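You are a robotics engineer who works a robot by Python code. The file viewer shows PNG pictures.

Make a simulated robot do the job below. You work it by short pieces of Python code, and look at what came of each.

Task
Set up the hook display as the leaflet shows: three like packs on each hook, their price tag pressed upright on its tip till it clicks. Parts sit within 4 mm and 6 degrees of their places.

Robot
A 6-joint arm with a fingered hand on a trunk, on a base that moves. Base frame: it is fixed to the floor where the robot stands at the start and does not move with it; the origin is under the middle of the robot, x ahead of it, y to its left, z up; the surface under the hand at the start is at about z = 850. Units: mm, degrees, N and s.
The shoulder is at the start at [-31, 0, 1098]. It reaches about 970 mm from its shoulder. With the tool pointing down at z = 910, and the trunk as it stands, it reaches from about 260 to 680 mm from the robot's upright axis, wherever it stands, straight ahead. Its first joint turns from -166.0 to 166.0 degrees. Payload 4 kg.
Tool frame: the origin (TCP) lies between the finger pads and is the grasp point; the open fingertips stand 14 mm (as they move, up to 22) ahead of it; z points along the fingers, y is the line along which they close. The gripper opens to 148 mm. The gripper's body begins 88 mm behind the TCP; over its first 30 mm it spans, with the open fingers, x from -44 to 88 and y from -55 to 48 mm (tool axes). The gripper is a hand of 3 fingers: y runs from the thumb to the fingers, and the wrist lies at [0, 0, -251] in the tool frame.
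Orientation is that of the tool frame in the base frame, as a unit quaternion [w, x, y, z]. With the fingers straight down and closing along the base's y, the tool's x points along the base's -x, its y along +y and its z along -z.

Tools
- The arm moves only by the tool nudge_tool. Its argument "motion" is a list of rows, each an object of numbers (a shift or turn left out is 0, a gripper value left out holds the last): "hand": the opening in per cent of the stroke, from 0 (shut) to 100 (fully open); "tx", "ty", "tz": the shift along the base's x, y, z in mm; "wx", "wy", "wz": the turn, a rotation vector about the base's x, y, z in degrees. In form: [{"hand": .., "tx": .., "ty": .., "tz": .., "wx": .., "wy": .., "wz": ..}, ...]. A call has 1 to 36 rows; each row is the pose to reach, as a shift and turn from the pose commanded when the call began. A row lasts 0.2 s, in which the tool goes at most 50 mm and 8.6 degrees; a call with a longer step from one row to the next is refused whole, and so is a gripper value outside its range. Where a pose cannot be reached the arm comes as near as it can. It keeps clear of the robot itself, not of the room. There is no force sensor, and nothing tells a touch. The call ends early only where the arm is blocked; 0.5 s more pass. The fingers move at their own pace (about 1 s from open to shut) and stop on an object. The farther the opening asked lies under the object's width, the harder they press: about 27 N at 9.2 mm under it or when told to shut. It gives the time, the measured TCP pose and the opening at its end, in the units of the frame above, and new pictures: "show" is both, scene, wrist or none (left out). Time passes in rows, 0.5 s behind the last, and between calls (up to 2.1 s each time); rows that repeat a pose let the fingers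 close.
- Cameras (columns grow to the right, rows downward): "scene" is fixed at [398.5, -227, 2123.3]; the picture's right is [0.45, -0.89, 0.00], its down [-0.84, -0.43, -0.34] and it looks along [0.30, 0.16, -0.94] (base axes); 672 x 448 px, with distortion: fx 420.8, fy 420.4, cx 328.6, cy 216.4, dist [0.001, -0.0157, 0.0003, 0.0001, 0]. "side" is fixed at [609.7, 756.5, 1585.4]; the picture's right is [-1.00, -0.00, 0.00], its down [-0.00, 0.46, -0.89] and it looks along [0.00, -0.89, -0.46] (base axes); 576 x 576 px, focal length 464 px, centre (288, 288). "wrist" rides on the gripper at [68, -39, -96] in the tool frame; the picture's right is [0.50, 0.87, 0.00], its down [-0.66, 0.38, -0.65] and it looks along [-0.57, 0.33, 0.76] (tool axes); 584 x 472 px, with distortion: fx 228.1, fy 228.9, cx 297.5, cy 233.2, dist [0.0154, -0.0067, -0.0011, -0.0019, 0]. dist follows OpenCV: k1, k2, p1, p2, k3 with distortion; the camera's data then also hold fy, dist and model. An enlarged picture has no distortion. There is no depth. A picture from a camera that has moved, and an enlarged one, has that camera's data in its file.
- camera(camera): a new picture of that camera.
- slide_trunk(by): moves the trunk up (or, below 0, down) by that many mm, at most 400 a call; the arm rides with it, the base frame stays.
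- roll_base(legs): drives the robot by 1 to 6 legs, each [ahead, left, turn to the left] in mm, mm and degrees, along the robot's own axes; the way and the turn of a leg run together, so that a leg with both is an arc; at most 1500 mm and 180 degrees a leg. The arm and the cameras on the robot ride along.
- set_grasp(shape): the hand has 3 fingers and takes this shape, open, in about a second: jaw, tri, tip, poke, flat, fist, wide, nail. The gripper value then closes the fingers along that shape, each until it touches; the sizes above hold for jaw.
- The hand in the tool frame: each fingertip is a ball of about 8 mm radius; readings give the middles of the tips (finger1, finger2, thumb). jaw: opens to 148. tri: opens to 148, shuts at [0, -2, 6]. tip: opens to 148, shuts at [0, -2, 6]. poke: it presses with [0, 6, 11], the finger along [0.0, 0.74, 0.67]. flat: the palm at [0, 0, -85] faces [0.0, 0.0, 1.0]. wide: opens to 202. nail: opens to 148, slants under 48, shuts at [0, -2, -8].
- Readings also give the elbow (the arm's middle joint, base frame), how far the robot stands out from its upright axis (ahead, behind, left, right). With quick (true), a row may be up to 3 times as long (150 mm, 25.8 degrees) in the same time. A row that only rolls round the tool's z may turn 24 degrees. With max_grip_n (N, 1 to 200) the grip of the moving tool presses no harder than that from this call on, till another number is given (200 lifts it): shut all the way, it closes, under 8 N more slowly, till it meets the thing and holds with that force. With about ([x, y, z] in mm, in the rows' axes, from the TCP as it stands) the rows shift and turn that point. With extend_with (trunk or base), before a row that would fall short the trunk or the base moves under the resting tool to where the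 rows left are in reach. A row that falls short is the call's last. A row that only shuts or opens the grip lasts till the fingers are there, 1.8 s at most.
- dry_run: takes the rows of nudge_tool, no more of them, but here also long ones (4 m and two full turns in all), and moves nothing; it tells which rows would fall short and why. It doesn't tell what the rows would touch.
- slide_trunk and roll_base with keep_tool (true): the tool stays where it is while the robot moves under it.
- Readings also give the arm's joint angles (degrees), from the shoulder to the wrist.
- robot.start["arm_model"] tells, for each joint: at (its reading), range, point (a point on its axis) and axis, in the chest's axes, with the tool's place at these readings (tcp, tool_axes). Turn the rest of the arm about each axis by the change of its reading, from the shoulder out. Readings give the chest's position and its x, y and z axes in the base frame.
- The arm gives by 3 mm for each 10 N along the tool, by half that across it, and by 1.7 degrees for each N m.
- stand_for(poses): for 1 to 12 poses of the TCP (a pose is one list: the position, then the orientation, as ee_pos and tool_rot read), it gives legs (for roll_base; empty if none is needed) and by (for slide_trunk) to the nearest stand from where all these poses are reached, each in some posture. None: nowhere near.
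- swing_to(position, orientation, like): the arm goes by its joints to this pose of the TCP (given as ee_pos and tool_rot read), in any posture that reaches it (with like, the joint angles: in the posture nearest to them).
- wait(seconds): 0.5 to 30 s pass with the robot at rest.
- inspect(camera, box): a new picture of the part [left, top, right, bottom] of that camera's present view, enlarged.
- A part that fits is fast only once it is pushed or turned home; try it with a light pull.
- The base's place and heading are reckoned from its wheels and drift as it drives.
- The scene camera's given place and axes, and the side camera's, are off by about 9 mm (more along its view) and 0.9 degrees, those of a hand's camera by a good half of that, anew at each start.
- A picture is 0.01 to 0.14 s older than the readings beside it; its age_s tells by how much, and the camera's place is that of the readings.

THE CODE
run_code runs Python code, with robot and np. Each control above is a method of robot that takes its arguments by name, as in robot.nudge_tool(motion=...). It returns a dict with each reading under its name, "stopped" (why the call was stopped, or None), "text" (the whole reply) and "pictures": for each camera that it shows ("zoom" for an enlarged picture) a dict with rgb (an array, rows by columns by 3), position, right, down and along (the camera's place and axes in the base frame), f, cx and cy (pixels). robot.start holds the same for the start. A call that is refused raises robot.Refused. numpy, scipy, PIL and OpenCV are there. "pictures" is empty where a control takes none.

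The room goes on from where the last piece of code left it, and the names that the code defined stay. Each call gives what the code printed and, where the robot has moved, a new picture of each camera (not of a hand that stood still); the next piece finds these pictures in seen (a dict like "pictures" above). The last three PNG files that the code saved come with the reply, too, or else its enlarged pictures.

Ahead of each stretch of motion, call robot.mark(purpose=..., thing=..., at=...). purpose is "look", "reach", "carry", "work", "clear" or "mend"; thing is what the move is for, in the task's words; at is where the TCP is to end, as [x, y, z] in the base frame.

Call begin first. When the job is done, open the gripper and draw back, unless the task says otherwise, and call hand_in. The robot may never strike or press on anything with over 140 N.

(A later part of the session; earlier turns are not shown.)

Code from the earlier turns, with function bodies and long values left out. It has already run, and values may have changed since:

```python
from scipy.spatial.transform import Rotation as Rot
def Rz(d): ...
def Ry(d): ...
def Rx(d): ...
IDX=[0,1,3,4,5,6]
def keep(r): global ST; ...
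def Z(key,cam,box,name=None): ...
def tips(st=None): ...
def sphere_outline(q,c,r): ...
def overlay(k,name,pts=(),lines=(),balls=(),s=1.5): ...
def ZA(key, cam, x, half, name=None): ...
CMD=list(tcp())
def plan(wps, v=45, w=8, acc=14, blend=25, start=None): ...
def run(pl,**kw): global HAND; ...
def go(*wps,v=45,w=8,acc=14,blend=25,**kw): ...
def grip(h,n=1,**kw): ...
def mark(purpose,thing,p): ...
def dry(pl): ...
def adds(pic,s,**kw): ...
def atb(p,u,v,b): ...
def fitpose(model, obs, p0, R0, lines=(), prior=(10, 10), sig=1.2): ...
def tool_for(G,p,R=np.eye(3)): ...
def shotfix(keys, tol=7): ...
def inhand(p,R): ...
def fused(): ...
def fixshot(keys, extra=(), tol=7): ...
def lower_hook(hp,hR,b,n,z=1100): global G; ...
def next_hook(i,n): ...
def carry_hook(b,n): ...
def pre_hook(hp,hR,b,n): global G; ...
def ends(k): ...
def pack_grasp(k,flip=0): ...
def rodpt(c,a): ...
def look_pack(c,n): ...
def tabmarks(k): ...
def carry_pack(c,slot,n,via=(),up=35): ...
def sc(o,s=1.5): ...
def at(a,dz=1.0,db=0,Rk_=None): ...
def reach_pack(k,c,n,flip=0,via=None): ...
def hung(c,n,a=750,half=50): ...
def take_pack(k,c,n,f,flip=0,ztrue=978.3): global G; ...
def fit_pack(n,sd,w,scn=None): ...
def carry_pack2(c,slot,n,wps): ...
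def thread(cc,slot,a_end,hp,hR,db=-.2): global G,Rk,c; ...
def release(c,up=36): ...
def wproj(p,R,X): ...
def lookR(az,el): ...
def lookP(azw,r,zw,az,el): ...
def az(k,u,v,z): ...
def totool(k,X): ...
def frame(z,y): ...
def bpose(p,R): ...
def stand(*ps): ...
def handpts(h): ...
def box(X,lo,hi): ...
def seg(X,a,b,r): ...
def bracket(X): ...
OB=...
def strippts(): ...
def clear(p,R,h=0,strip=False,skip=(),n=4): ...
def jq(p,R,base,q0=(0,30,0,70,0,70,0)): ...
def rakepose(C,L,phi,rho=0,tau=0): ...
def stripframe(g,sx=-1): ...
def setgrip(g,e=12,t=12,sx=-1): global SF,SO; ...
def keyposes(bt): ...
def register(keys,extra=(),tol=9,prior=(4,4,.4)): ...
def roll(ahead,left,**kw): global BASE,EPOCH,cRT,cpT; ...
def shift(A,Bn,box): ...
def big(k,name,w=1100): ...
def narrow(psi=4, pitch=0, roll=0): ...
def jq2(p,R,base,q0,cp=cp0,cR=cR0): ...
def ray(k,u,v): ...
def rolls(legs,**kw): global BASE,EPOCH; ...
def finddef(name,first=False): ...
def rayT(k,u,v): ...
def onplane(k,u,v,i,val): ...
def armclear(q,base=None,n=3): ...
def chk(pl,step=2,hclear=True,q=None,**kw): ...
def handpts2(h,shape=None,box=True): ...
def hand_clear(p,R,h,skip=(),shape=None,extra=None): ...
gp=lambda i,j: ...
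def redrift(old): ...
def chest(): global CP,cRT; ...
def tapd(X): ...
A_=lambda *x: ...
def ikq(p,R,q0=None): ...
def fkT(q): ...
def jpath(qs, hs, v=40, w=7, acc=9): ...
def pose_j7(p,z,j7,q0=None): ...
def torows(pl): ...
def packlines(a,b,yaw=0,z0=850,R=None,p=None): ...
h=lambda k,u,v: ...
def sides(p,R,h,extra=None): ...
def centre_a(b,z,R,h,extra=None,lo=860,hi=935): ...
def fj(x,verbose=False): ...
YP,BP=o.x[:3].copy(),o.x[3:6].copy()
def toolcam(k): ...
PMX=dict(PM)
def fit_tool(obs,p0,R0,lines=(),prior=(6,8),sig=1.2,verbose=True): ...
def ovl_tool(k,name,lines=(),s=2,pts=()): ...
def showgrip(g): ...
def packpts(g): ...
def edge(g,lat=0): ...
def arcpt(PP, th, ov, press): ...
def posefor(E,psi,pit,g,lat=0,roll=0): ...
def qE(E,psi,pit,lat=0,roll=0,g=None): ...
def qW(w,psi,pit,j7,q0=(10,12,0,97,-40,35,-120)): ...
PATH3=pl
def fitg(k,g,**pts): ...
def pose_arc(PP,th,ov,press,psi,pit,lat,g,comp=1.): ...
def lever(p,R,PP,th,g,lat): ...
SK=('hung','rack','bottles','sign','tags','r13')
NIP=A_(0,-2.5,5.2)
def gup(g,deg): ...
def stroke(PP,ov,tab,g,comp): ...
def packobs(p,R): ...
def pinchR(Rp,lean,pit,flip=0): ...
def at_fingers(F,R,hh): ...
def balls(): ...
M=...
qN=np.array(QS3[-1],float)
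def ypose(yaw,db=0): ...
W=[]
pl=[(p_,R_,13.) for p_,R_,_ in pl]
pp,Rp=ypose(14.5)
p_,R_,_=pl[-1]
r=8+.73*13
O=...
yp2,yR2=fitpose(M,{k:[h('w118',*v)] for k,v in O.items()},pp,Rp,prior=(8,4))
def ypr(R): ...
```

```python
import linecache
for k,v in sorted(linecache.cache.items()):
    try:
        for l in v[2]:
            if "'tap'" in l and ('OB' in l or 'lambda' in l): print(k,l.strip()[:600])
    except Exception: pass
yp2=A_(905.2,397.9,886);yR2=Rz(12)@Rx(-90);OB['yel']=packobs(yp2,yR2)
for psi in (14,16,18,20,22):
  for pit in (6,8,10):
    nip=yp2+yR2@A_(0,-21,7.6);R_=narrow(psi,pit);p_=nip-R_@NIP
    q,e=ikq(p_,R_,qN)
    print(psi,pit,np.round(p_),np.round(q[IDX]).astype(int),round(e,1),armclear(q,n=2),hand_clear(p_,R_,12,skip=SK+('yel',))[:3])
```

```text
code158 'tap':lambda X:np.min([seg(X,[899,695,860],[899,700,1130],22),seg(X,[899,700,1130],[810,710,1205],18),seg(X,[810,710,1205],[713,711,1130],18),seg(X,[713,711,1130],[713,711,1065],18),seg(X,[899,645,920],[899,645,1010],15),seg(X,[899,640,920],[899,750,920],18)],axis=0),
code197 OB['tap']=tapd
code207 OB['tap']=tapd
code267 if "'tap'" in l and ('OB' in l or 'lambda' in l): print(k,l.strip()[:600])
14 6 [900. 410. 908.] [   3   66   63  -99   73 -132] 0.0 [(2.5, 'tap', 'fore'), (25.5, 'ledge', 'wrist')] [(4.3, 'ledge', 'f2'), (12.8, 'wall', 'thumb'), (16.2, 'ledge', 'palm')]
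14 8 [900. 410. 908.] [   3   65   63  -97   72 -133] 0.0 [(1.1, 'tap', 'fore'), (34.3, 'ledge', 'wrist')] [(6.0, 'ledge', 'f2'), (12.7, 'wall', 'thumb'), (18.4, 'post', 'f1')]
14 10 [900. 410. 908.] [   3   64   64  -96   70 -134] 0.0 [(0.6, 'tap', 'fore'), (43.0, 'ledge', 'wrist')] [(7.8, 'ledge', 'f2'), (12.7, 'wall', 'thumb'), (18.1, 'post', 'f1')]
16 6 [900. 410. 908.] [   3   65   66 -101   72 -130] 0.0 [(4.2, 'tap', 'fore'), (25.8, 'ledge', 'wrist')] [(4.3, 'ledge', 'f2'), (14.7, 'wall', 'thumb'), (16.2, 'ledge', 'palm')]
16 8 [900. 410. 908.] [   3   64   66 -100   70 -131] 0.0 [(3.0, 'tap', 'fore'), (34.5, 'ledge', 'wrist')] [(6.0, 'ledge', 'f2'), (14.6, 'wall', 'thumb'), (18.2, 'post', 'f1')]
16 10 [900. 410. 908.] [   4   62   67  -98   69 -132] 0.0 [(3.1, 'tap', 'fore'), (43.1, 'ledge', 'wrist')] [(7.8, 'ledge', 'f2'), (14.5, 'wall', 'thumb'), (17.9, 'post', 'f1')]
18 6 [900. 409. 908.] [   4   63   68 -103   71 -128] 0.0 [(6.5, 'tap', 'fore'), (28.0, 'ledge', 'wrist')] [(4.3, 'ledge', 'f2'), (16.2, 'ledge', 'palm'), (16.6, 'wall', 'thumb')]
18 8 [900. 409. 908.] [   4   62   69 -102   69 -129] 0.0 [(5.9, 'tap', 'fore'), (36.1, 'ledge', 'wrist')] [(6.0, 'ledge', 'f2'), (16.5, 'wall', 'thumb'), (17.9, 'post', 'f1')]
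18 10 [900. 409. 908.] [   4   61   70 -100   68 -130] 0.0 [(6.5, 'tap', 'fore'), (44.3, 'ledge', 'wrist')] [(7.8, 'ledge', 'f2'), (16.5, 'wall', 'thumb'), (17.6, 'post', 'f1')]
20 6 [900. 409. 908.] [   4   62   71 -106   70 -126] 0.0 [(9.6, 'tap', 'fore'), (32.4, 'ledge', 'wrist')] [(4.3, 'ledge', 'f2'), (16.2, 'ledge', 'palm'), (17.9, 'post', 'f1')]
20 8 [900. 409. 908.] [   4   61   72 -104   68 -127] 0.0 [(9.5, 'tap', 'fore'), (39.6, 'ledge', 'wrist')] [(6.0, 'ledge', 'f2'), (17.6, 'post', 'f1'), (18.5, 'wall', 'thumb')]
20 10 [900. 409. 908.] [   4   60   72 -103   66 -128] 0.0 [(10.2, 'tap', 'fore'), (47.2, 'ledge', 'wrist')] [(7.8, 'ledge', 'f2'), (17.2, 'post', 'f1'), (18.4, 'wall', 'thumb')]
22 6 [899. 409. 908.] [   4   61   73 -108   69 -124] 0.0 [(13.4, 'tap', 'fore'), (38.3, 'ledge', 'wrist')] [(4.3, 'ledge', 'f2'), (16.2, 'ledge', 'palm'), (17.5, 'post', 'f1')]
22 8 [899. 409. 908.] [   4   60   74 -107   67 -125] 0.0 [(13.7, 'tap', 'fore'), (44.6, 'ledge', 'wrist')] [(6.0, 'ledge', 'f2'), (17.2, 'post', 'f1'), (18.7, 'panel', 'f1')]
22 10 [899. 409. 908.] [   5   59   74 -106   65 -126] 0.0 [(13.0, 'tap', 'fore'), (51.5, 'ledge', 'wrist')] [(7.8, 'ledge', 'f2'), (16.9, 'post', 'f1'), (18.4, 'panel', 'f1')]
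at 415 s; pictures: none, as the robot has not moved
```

```python
nip=yp2+yR2@A_(0,-21,7.6)
def ctr(R_,hh,c): r=8+.73*hh;return c-R_@A_(0,-r/4,5.5)
R1=narrow(24,12);p1=ctr(R1,16,nip+A_(0,1,1))
R2=narrow(28,17);p2=ctr(R2,16,nip+A_(-2,8,30))
q0=np.array(ST['joint angles'],float)
pa=CMD[0]+A_(-1,16,22);qa,_=ikq(pa,CMD[1],q0)
q1,_=ikq(p1,R1,qN);q2,_=ikq(p2,R2,q1)
print(np.round(qa),np.round(q2),np.round(q1))
# mid poses: same pointing, rolled
def between(w,pos,psi,pit):
    qg=qa*(1-w)+q2*w;R_=fkT(qg)[1];z=narrow(psi,pit)[:,2]
    ax=np.cross(R_[:,2],z);Rr=Rot.from_rotvec(ax/np.linalg.norm(ax)*np.arccos(R_[:,2]@z)).as_matrix()
    return ikq(A_(*pos),Rr@R_,qg)[0]
qs=[q0,qa,between(.25,(897,440,942),26,36),between(.5,(894,447,950),30,30),between(.75,(895,436,948),31,23),q2,q1]
print(np.round(qs))
pl=plan(jpath(qs,[14,16,16,16,16,16,16]),v=25,w=8.2,acc=8,blend=.01)
chk(pl,2,skip=SK)
```

```text
[  7.  53.   0.  62. -62.  54.  16.] [   6.   50.    0.   84. -107.   55. -127.] [   5.   57.    0.   78. -107.   62. -125.]
[[   8.   55.    0.   61.  -63.   53.   17.]
 [   7.   53.    0.   62.  -62.   54.   16.]
 [   6.   44.    0.   79.  -77.   43.  -14.]
 [   5.   43.    0.   85.  -92.   44.  -47.]
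 [   5.   45.    0.   87. -104.   49.  -84.]
 [   6.   50.    0.   84. -107.   55. -127.]
 [   5.   57.    0.   78. -107.   62. -125.]]
0 [905. 406. 909.] [  8  55  60 -62  53  17] 0.0 [(40.2, 'tap', 'fore'), (53.9, 'wall', 'wrist')] [(0.2, 'yel', 'f1'), (1.1, 'yel', 'f2')]
2 [903. 422. 939.] [  7  51  64 -62  54  13] 0.0 [(30.7, 'tap', 'fore'), (60.4, 'wall', 'wrist')] [(10.5, 'yel', 'f1'), (17.0, 'yel', 'thumb')]
4 [902. 430. 948.] [  6  47  71 -68  49   4] 0.0 [(29.8, 'tap', 'fore'), (77.9, 'wall', 'wrist')] [(18.1, 'wall', 'f2'), (19.7, 'yel', 'f1')]
6 [901. 437. 944.] [  6  45  76 -73  45  -6] 0.0 [(27.9, 'tap', 'fore'), (92.6, 'wall', 'wrist')] [(17.7, 'wall', 'f2'), (23.1, 'yel', 'f1')]
8 [896. 440. 942.] [  6  44  80 -79  43 -16] 0.0 [(26.2, 'tap', 'fore'), (104.2, 'wall', 'wrist')] [(22.5, 'wall', 'f2'), (25.3, 'yel', 'f1')]
10 [892. 443. 944.] [  6  43  82 -84  44 -27] 0.0 [(23.2, 'tap', 'fore'), (112.8, 'wall', 'wrist')] [(28.2, 'yel', 'f1'), (28.6, 'wall', 'f2')]
12 [892. 446. 947.] [  5  43  84 -88  44 -38] 0.0 [(19.4, 'tap', 'fore'), (119.4, 'wall', 'wrist')] [(30.6, 'yel', 'f1'), (34.7, 'wall', 'f2')]
14 [895. 447. 951.] [  5  43  86 -93  44 -50] 0.0 [(18.3, 'tap', 'fore'), (123.6, 'wall', 'wrist')] [(30.9, 'yel', 'f1'), (38.8, 'wall', 'f2')]
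16 [896. 444. 951.] [  5  43  86 -97  46 -62] 0.0 [(18.5, 'tap', 'fore'), (127.0, 'wall', 'wrist')] [(30.2, 'yel', 'f1'), (34.7, 'yel', 'f2')]
18 [896. 439. 950.] [   5   44   87 -102   47  -74] 0.0 [(18.6, 'tap', 'fore'), (129.9, 'wall', 'wrist')] [(27.4, 'yel', 'f2'), (29.9, 'yel', 'f1')]
20 [895. 435. 947.] [   5   45   87 -104   49  -88] 0.0 [(19.6, 'tap', 'fore'), (131.4, 'wall', 'wrist')] [(19.5, 'yel', 'f2'), (26.8, 'post', 'f1')]
22 [895. 430. 947.] [   6   46   87 -106   51 -102] 0.0 [(21.0, 'tap', 'fore'), (131.0, 'wall', 'wrist')] [(13.3, 'yel', 'f2'), (23.4, 'post', 'f1')]
24 [896. 425. 946.] [   6   47   86 -107   52 -118] 0.0 [(22.9, 'tap', 'fore'), (129.1, 'wall', 'wrist')] [(8.3, 'yel', 'f2'), (21.2, 'post', 'f1')]
26 [896. 412. 927.] [   6   52   82 -107   58 -127] 0.0 [(21.5, 'tap', 'fore'), (96.7, 'ledge', 'wrist')] [(5.6, 'yel', 'f2'), (7.5, 'yel', 'thumb')]
28 [897. 409. 909.] [   5   57   78 -107   62 -125] 0.0 [(17.4, 'tap', 'fore'), (65.5, 'ledge', 'wrist')] [(4.8, 'yel', 'f2'), (4.8, 'yel', 'thumb')]
at 415 s; pictures: none, as the robot has not moved
```

```python
pl=[(p_,R_,16.) for p_,R_,_ in pl]
mark('reach','yellow pack',p1)
run(pl)
pf=fused()
ZA('w119','wrist',yp2+A_(5,-25,10),75)
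overlay('w119','o1.png',lines=packlines(0,0,R=yR2,p=yp2)+packlines(*BP),balls=balls(),s=2)
```

```text
t 421.0 rows 29 tcp [896.56 409.3  909.2 ] err [-0.44  0.07  0.14] [-0.12  0.1   0.05] gap 24.1 tips [[17.5, 9.5, 5.3], [-17.4, 9.4, 6.2], [0.1, -20.0, 6.0]] q [   5.   57.    0.   78. -107.   62. -125.]
read-CMD [-0.44  0.07  0.14] cam-CMD [ 0.16 -1.56  0.24]
at 421 s; pictures: scene, wrist, side, o1.png
```

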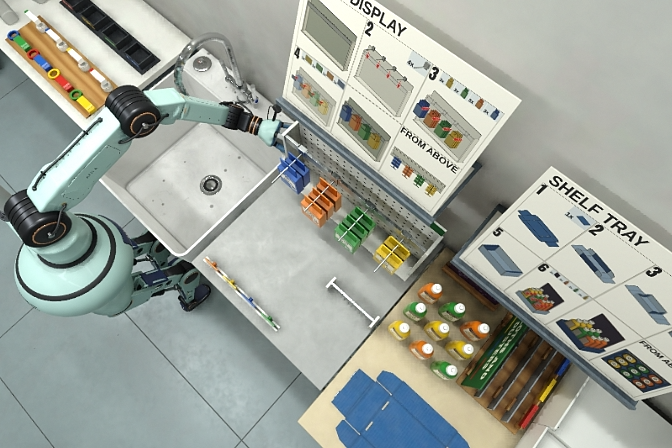

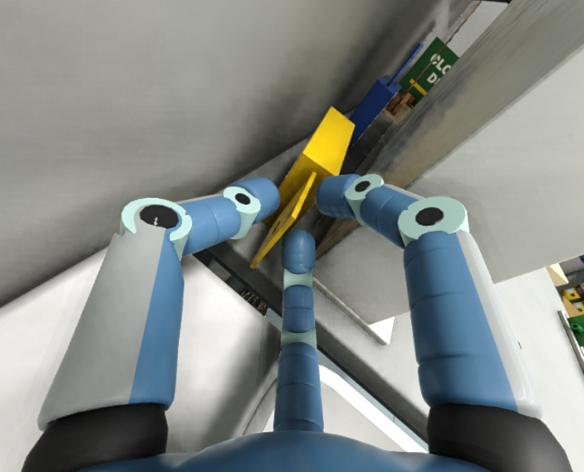

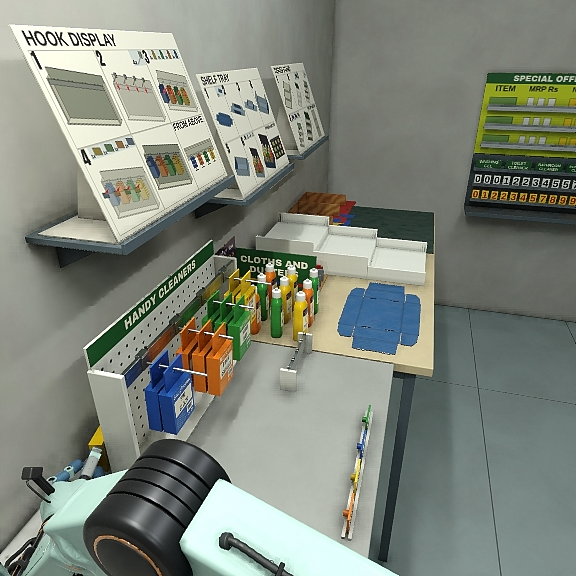

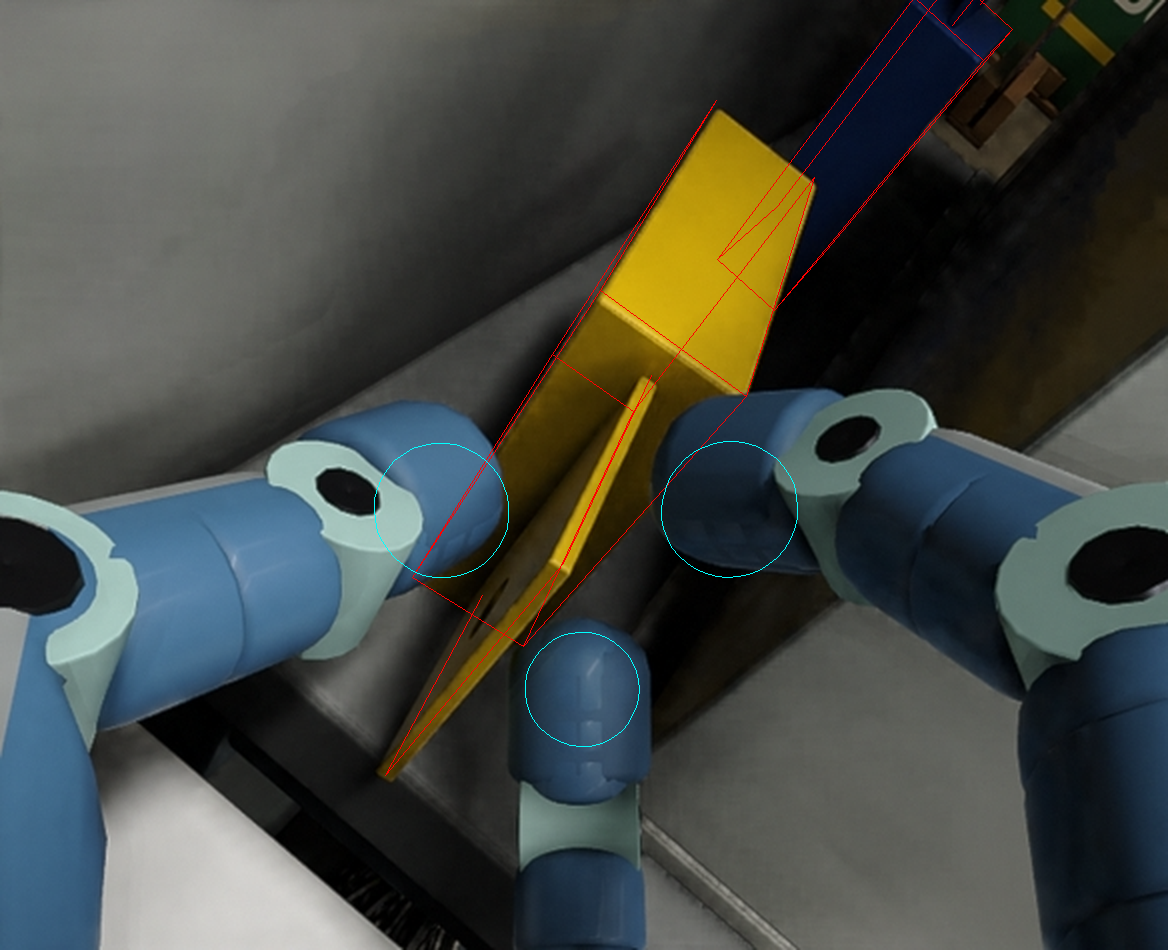

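```python
M2={'e1':(-1.5,29.6,15.6),'e2':(1.5,29.6,15.6),'e3':(-1.5,-29.6,15.6),'e4':(1.5,-29.6,15.6),'r2':(-1.5,-29.6,-28.3),'r3':(1.5,-29.6,-28.3),'b3':(-12.7,-35.7,-28.3),'b4':(12.7,-35.7,-28.3),'f3':(-12.7,-35.7,-118),'f4':(12.7,-35.7,-118)}
O={'e1':(389,781),'e2':(377,773),'e3':(571,572),'e4':(551,564),'r2':(656,384),'r3':(641,376),'b3':(746,397),'b4':(600,299),'f3':(815,186),'f4':(718,108)}
yp3,yR3=fitpose(M2,{k:[h('w119',*v)] for k,v in O.items()},yp2,yR2,prior=(3,1.5));print(ypr(yR3))
off=A_(0.16,-1.56,0.24)
nip=yp3+yR3@A_(-3.5,-21,8.2)
R3=narrow(20.5,7.5);p3=nip-R3@NIP-off
q,e=ikq(p3,R3);print(p3,np.round(q),armclear(q),hand_clear(p3,R3,10,skip=SK+('yel',))[:4])
print(PATH3[-1][0] if 'PATH3' in globals() else None)
```

```text
fit [905.14 397.73 885.1 ] rot [-89.55  -9.11   9.06] rms 1.0094760896006454 sd [0.19 0.55 0.48 0.23 0.38 0.19]
(np.float64(11.579364360357431), np.float64(0.11621247462424833), np.float64(0.04285473342168026))
[895.76 410.53 906.55] [   4.   61.    0.   73. -106.   69. -126.] [(10.3, 'tap', 'fore'), (40.4, 'ledge', 'wrist'), (99.0, 'wall', 'wrist')] [(4.9, 'ledge', 'f2'), (16.6, 'post', 'f1'), (17.7, 'ledge', 'palm'), (18.1, 'panel', 'f1')]
[ 903.17  385.92 1076.53]
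at 421 s; pictures: none, as the robot has not moved
```

```python
p3=p3+A_(0,-0.6,0.5)
pl=plan([(p3,R3,9)],v=4,w=2.5,acc=3)
pl=[(p_,R_,16. if i<len(pl)-2 else 9.) for i,(p_,R_,_) in enumerate(pl)]+[(p3,R3,0.)]*3
run(pl,max_grip_n=24)
g0=inhand(yp3+A_(-3.5,0,0),Rz(20.5)@Rx(-90));showgrip(g0)
print(finddef('h')[-1][1]);print(PMX)
Z('w120','wrist',[240,60,400,290])
ovl_tool('w120','o1.png',lines=packlines(0,0,R=g0[1],p=g0[0]))
```

```text
t 423.5 rows 7 tcp [894.94 410.32 906.9 ] err [-0.81  0.39 -0.15] [-0.14 -0.06 -0.12] gap 8.6 tips [[3.0, 2.8, 4.2], [-7.0, 3.9, 2.6], [0.0, -11.0, 3.7]] q [   4.   61.    0.   73. -106.   69. -126.]
axis in hand: up(+x) 7.5 deg, to thumb -0.0 deg; roll 0.0 nip in pack [  1.3 -21.3   8.3] far low edge [ 31.   -1.2 128.7] far top edge [-40.2  -1.2 138.1]
Traceback (most recent call last):
  File "code271", line 6, in <module>
    print(finddef('h')[-1][1]);print(PMX)
          ~~~~~~~~~~~~^^^^
IndexError: list index out of range
at 424 s; pictures: scene, wrist, side
```

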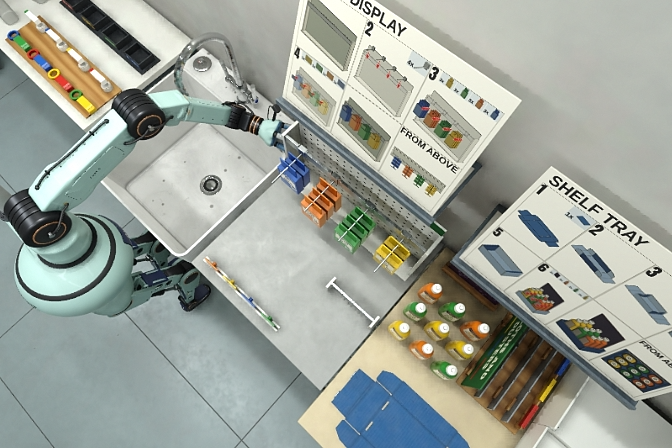

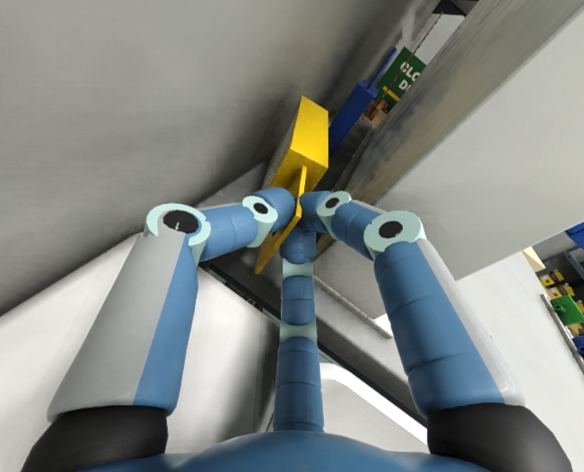

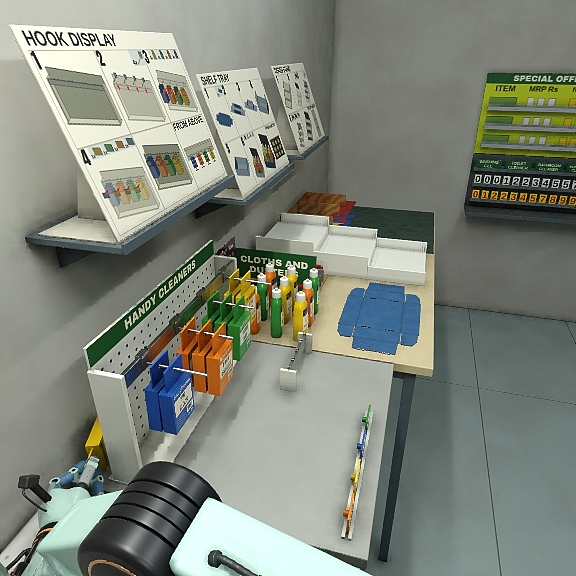

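```python
g0=(g0[0],g0[1]@Rz(180));showgrip(g0)
print(PMX)
Z('w120','wrist',[230,70,380,290])
ovl_tool('w120','o1.png',lines=packlines(0,0,R=g0[1],p=g0[0]))
print(ST['fingertips'],robot.camera(camera='wrist')['text'][:600])
```

```text
axis in hand: up(+x) 7.5 deg, to thumb -0.0 deg; roll -0.0 nip in pack [-1.3 21.3  8.3] far low edge [-40.2  -1.2 138.1] far top edge [ 31.   -1.2 128.7]
{'hole': (0, 0, 0), 'holeF': (-1.5, 0, 0), 'TL': (0, 29.6, 15.6), 'TR': (0, -29.6, 15.6), 'BFL': (-12.7, 35.7, -28.3), 'BFR': (-12.7, -35.7, -28.3), 'BBL': (12.7, 35.7, -28.3), 'BBR': (12.7, -35.7, -28.3), 'LFL': (-12.7, 35.7, -118), 'LBL': (12.7, 35.7, -118), 'tabFL': (-1.4, 29.8, -28.3), 'LFR': (-12.7, -35.7, -118), 'LBR': (12.7, -35.7, -118), 'tabL': (0, 29.8, -28.3), 'tabR': (0, -29.8, -28.3), 'tabFR': (-1.4, -29.8, -28.3)}
[[3.0, 2.8, 4.2], [-7.0, 3.9, 2.6], [0.0, -11.0, 3.7]] taken
at 424 s; pictures: o1.png
```

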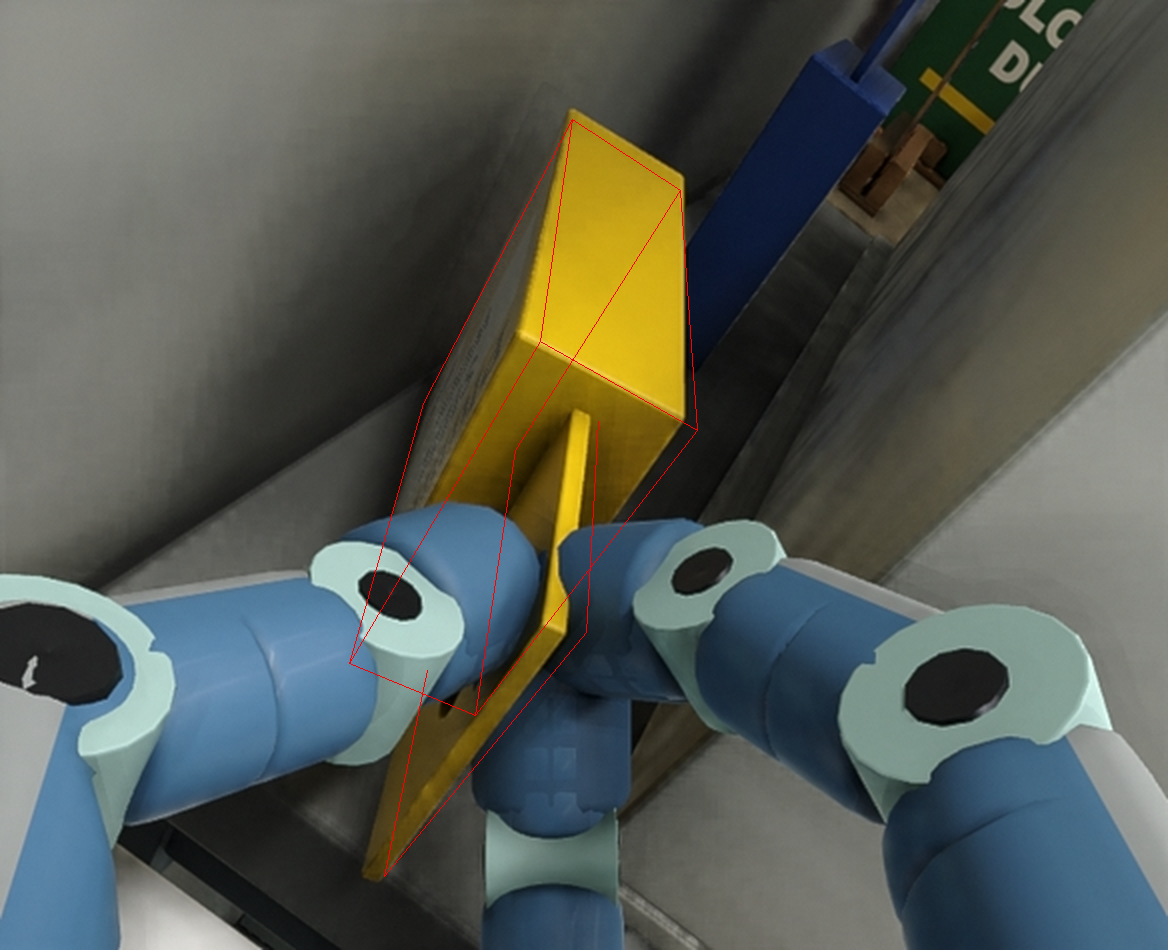

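```python
g=fitg('w120',g0,LFL=(572,108),LBL=(683,176),BFL=(519,329),BBL=(686,421),tabL=(581,413),TL=(554,627),TR=(373,876))
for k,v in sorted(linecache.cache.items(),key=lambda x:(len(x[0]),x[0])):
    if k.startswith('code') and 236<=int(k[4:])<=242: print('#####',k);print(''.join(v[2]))
```

```text
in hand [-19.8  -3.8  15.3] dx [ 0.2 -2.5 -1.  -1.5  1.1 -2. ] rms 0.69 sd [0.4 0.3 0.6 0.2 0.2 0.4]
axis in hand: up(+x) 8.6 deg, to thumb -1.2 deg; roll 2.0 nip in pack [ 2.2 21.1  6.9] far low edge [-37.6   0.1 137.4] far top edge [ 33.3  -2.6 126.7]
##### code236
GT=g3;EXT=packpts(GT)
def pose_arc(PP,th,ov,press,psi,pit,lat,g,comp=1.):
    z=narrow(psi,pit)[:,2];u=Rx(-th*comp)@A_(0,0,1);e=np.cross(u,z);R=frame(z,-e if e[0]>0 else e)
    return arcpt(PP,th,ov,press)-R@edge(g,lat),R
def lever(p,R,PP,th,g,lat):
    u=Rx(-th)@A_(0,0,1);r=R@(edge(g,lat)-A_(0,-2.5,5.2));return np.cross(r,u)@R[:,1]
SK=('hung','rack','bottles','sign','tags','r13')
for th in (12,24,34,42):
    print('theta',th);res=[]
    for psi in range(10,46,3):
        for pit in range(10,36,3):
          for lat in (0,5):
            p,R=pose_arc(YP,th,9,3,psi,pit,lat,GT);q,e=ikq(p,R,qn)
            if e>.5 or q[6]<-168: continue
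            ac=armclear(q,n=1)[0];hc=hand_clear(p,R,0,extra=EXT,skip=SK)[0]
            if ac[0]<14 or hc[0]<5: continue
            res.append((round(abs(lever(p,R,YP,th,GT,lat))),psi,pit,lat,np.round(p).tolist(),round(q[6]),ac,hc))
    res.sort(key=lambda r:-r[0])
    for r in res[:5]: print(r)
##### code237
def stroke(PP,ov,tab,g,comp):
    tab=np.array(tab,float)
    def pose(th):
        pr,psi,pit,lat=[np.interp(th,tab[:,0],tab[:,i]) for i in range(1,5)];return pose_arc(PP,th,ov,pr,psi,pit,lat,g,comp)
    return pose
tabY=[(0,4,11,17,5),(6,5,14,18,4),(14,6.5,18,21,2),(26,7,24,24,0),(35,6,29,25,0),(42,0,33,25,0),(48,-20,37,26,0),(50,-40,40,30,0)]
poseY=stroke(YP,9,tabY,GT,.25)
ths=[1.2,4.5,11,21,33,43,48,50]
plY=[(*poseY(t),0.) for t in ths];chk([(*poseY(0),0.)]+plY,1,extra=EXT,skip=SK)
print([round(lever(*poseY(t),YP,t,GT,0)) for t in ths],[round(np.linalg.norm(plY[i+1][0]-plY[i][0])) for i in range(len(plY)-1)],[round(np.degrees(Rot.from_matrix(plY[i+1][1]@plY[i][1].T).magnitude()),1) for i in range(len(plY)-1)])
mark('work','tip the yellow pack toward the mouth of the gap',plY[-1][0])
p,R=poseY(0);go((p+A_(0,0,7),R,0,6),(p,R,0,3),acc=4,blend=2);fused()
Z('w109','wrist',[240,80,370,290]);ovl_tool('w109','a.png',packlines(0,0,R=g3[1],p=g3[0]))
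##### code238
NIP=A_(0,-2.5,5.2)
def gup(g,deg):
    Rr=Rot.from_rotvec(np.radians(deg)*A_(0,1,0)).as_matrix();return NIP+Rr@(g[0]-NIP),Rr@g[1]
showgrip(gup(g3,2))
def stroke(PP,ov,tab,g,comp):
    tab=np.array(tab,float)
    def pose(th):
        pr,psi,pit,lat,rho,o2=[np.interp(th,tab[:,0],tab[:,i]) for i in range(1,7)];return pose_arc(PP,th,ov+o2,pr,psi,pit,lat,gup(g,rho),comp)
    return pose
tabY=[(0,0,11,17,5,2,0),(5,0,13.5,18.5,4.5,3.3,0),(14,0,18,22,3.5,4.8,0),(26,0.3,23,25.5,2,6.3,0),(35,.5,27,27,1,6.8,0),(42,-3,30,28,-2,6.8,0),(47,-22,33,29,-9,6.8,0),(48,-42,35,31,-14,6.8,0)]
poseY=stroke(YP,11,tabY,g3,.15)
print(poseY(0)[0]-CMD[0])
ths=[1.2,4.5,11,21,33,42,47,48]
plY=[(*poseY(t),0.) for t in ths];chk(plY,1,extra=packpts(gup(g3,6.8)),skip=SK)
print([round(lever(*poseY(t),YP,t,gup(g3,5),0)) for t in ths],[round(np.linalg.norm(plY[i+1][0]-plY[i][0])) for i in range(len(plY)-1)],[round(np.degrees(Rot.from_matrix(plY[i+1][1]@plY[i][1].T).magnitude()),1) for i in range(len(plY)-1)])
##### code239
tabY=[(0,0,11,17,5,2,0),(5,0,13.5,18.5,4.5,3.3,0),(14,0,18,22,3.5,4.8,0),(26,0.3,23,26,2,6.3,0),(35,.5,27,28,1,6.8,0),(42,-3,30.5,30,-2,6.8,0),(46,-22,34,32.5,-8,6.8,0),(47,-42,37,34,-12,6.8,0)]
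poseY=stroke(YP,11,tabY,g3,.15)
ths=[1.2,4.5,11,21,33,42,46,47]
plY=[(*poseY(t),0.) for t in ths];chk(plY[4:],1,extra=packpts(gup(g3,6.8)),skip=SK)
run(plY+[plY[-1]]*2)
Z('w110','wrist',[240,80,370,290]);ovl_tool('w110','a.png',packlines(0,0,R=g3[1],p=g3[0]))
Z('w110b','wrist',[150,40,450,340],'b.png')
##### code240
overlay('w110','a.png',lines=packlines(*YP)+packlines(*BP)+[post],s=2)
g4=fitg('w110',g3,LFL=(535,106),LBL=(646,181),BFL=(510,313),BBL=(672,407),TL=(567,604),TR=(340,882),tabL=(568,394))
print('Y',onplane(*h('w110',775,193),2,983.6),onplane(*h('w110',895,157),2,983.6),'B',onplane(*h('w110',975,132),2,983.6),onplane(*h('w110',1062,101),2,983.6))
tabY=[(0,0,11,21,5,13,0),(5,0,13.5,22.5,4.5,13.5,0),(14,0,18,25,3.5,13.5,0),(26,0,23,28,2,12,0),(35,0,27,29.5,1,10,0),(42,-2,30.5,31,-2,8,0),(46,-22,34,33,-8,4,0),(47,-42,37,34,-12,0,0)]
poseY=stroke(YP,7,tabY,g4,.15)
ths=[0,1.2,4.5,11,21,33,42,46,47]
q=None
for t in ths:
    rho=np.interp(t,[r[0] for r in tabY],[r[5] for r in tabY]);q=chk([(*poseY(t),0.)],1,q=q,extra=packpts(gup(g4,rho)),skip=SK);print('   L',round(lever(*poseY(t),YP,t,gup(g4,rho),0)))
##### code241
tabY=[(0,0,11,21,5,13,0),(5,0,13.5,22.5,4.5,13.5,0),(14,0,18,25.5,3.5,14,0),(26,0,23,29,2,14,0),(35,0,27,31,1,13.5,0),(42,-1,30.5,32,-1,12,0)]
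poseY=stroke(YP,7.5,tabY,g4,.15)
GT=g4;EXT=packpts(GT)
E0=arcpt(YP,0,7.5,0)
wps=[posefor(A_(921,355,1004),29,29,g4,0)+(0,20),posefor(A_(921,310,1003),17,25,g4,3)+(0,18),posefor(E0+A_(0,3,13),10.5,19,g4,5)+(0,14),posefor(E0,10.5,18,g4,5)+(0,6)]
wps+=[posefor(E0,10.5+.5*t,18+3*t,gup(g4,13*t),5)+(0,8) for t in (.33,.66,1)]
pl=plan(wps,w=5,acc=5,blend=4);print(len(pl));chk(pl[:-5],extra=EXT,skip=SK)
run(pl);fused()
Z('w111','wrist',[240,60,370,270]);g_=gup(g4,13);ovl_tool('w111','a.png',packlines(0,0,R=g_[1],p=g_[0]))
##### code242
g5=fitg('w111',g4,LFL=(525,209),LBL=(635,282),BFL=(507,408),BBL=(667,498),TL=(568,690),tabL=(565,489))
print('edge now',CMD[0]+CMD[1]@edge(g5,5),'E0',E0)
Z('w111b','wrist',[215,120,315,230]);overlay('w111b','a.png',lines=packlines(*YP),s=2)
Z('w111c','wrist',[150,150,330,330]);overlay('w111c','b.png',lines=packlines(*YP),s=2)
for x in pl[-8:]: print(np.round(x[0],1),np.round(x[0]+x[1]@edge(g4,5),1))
at 424 s; pictures: none, as the robot has not moved
```

```python
OB.pop('yel',None)
OB['blu']=packobs(A_(BP[0],BP[1],968),Rz(BP[2]))
print(finddef('packpts')[-1][1]);print(finddef('sides')[-1][1])
EXT=packpts(gup(g,-1))
W=[(A_(898,407,917),narrow(19.5,8),0)]
for b,z,psi,pit in [(392,934,16.5,9),(375,958,13,9),(355,988,9.5,8),(338,1015,7,6),(322,1031,5.3,3),(309,1034,4.4,1),(302.5,1033,4,0)]:
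    R_=narrow(psi,pit);a,c=centre_a(b,z,R_,0,EXT);W.append((A_(a,b,z),R_,0));print(b,a,c)
pl=plan(W,v=16,w=4,acc=4,blend=5)
chk(pl,1,extra=EXT,skip=SK+('bench',))
```

```text
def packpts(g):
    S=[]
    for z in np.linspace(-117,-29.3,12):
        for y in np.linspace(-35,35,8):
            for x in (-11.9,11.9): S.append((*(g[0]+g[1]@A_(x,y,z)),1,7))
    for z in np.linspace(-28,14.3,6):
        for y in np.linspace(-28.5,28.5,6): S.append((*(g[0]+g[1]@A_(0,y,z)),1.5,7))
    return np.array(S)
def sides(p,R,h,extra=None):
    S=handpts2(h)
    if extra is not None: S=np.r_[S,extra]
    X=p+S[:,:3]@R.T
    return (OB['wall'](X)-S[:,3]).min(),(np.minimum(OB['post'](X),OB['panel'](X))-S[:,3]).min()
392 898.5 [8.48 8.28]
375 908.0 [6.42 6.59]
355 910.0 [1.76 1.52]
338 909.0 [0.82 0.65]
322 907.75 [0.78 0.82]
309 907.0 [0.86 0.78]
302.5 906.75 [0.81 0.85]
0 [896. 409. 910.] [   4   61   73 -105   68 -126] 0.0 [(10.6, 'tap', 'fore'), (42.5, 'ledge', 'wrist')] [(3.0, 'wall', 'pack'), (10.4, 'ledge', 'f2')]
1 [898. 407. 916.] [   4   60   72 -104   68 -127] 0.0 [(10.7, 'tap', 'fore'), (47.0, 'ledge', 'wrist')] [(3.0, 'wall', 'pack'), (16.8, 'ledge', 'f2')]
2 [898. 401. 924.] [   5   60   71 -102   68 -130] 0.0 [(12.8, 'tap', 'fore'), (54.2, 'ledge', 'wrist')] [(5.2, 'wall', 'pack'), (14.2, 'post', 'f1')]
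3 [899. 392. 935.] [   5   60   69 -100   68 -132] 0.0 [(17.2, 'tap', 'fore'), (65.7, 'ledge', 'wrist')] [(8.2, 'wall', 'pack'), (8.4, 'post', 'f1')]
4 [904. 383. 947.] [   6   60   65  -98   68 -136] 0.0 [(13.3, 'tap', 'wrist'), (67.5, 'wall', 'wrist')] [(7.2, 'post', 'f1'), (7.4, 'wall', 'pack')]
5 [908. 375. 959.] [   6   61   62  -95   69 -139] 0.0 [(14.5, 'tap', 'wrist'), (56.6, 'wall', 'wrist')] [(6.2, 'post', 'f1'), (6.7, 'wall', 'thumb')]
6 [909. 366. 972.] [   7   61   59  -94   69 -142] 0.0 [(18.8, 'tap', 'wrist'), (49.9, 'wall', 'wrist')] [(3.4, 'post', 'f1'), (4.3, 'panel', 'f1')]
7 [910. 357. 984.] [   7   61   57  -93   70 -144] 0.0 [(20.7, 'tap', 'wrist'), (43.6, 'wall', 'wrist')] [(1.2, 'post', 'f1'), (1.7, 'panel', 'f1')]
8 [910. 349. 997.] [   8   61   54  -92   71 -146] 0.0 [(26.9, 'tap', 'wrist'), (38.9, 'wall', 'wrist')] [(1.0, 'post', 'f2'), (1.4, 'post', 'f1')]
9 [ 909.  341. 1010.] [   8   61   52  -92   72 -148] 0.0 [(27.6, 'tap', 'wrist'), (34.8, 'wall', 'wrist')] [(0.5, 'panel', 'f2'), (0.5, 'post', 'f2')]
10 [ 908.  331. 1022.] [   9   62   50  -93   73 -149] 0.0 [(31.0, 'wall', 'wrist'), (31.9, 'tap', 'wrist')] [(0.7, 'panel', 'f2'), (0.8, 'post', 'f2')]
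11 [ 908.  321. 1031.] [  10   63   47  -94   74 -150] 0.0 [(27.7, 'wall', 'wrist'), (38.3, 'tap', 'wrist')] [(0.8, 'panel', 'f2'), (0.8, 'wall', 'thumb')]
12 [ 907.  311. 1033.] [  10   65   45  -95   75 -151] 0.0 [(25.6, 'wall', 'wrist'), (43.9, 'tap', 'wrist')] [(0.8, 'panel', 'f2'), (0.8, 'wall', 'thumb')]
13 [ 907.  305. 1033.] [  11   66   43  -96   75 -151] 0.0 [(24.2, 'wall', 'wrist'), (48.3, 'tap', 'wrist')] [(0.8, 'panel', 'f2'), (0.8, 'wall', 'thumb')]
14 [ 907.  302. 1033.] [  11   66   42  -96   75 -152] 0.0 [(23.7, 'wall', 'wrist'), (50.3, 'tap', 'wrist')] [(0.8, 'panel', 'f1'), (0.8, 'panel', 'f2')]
at 424 s; pictures: none, as the robot has not moved
```

```python
W=[(A_(897.5,407,917),narrow(19,8),0),(A_(899,392,936),narrow(16,9),0),(A_(907.8,375,961),narrow(13,9),0),(A_(909.8,355,993),narrow(9.5,8),0),(A_(909,338,1021),narrow(7,6),0),(A_(907.8,322,1037),narrow(5.3,3),0),(A_(907,306,1039),narrow(4.1,0.3),0)]
pl=plan(W,v=16,w=4,acc=4,blend=5)
mark('reach','blue pack behind the display, with the yellow pack as a reach aid',W[-1][0])
run(pl);fused()
Z('w121','wrist',[230,70,380,290])
ovl_tool('w121','o1.png',lines=packlines(0,0,R=g[1],p=g[0]))
Z('w121b','wrist',[215,120,335,250]);overlay('w121b','o2.png',lines=packlines(*BP),s=2)
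```

```text
t 427.0 rows 15 tcp [ 906.72  305.54 1037.1 ] err [-0.28 -0.46 -1.9 ] [-0.12 -0.05 -0.31] gap 8.7 tips [[3.0, 2.8, 4.2], [-6.7, 3.1, 2.6], [0.0, -11.0, 3.7]] q [  11.   66.    0.   43.  -96.   76. -152.]
read-CMD [-0.28 -0.46 -1.9 ] cam-CMD [-0.11 -2.37 -1.12]
at 427 s; pictures: scene, wrist, side, o1.png, o2.png
```

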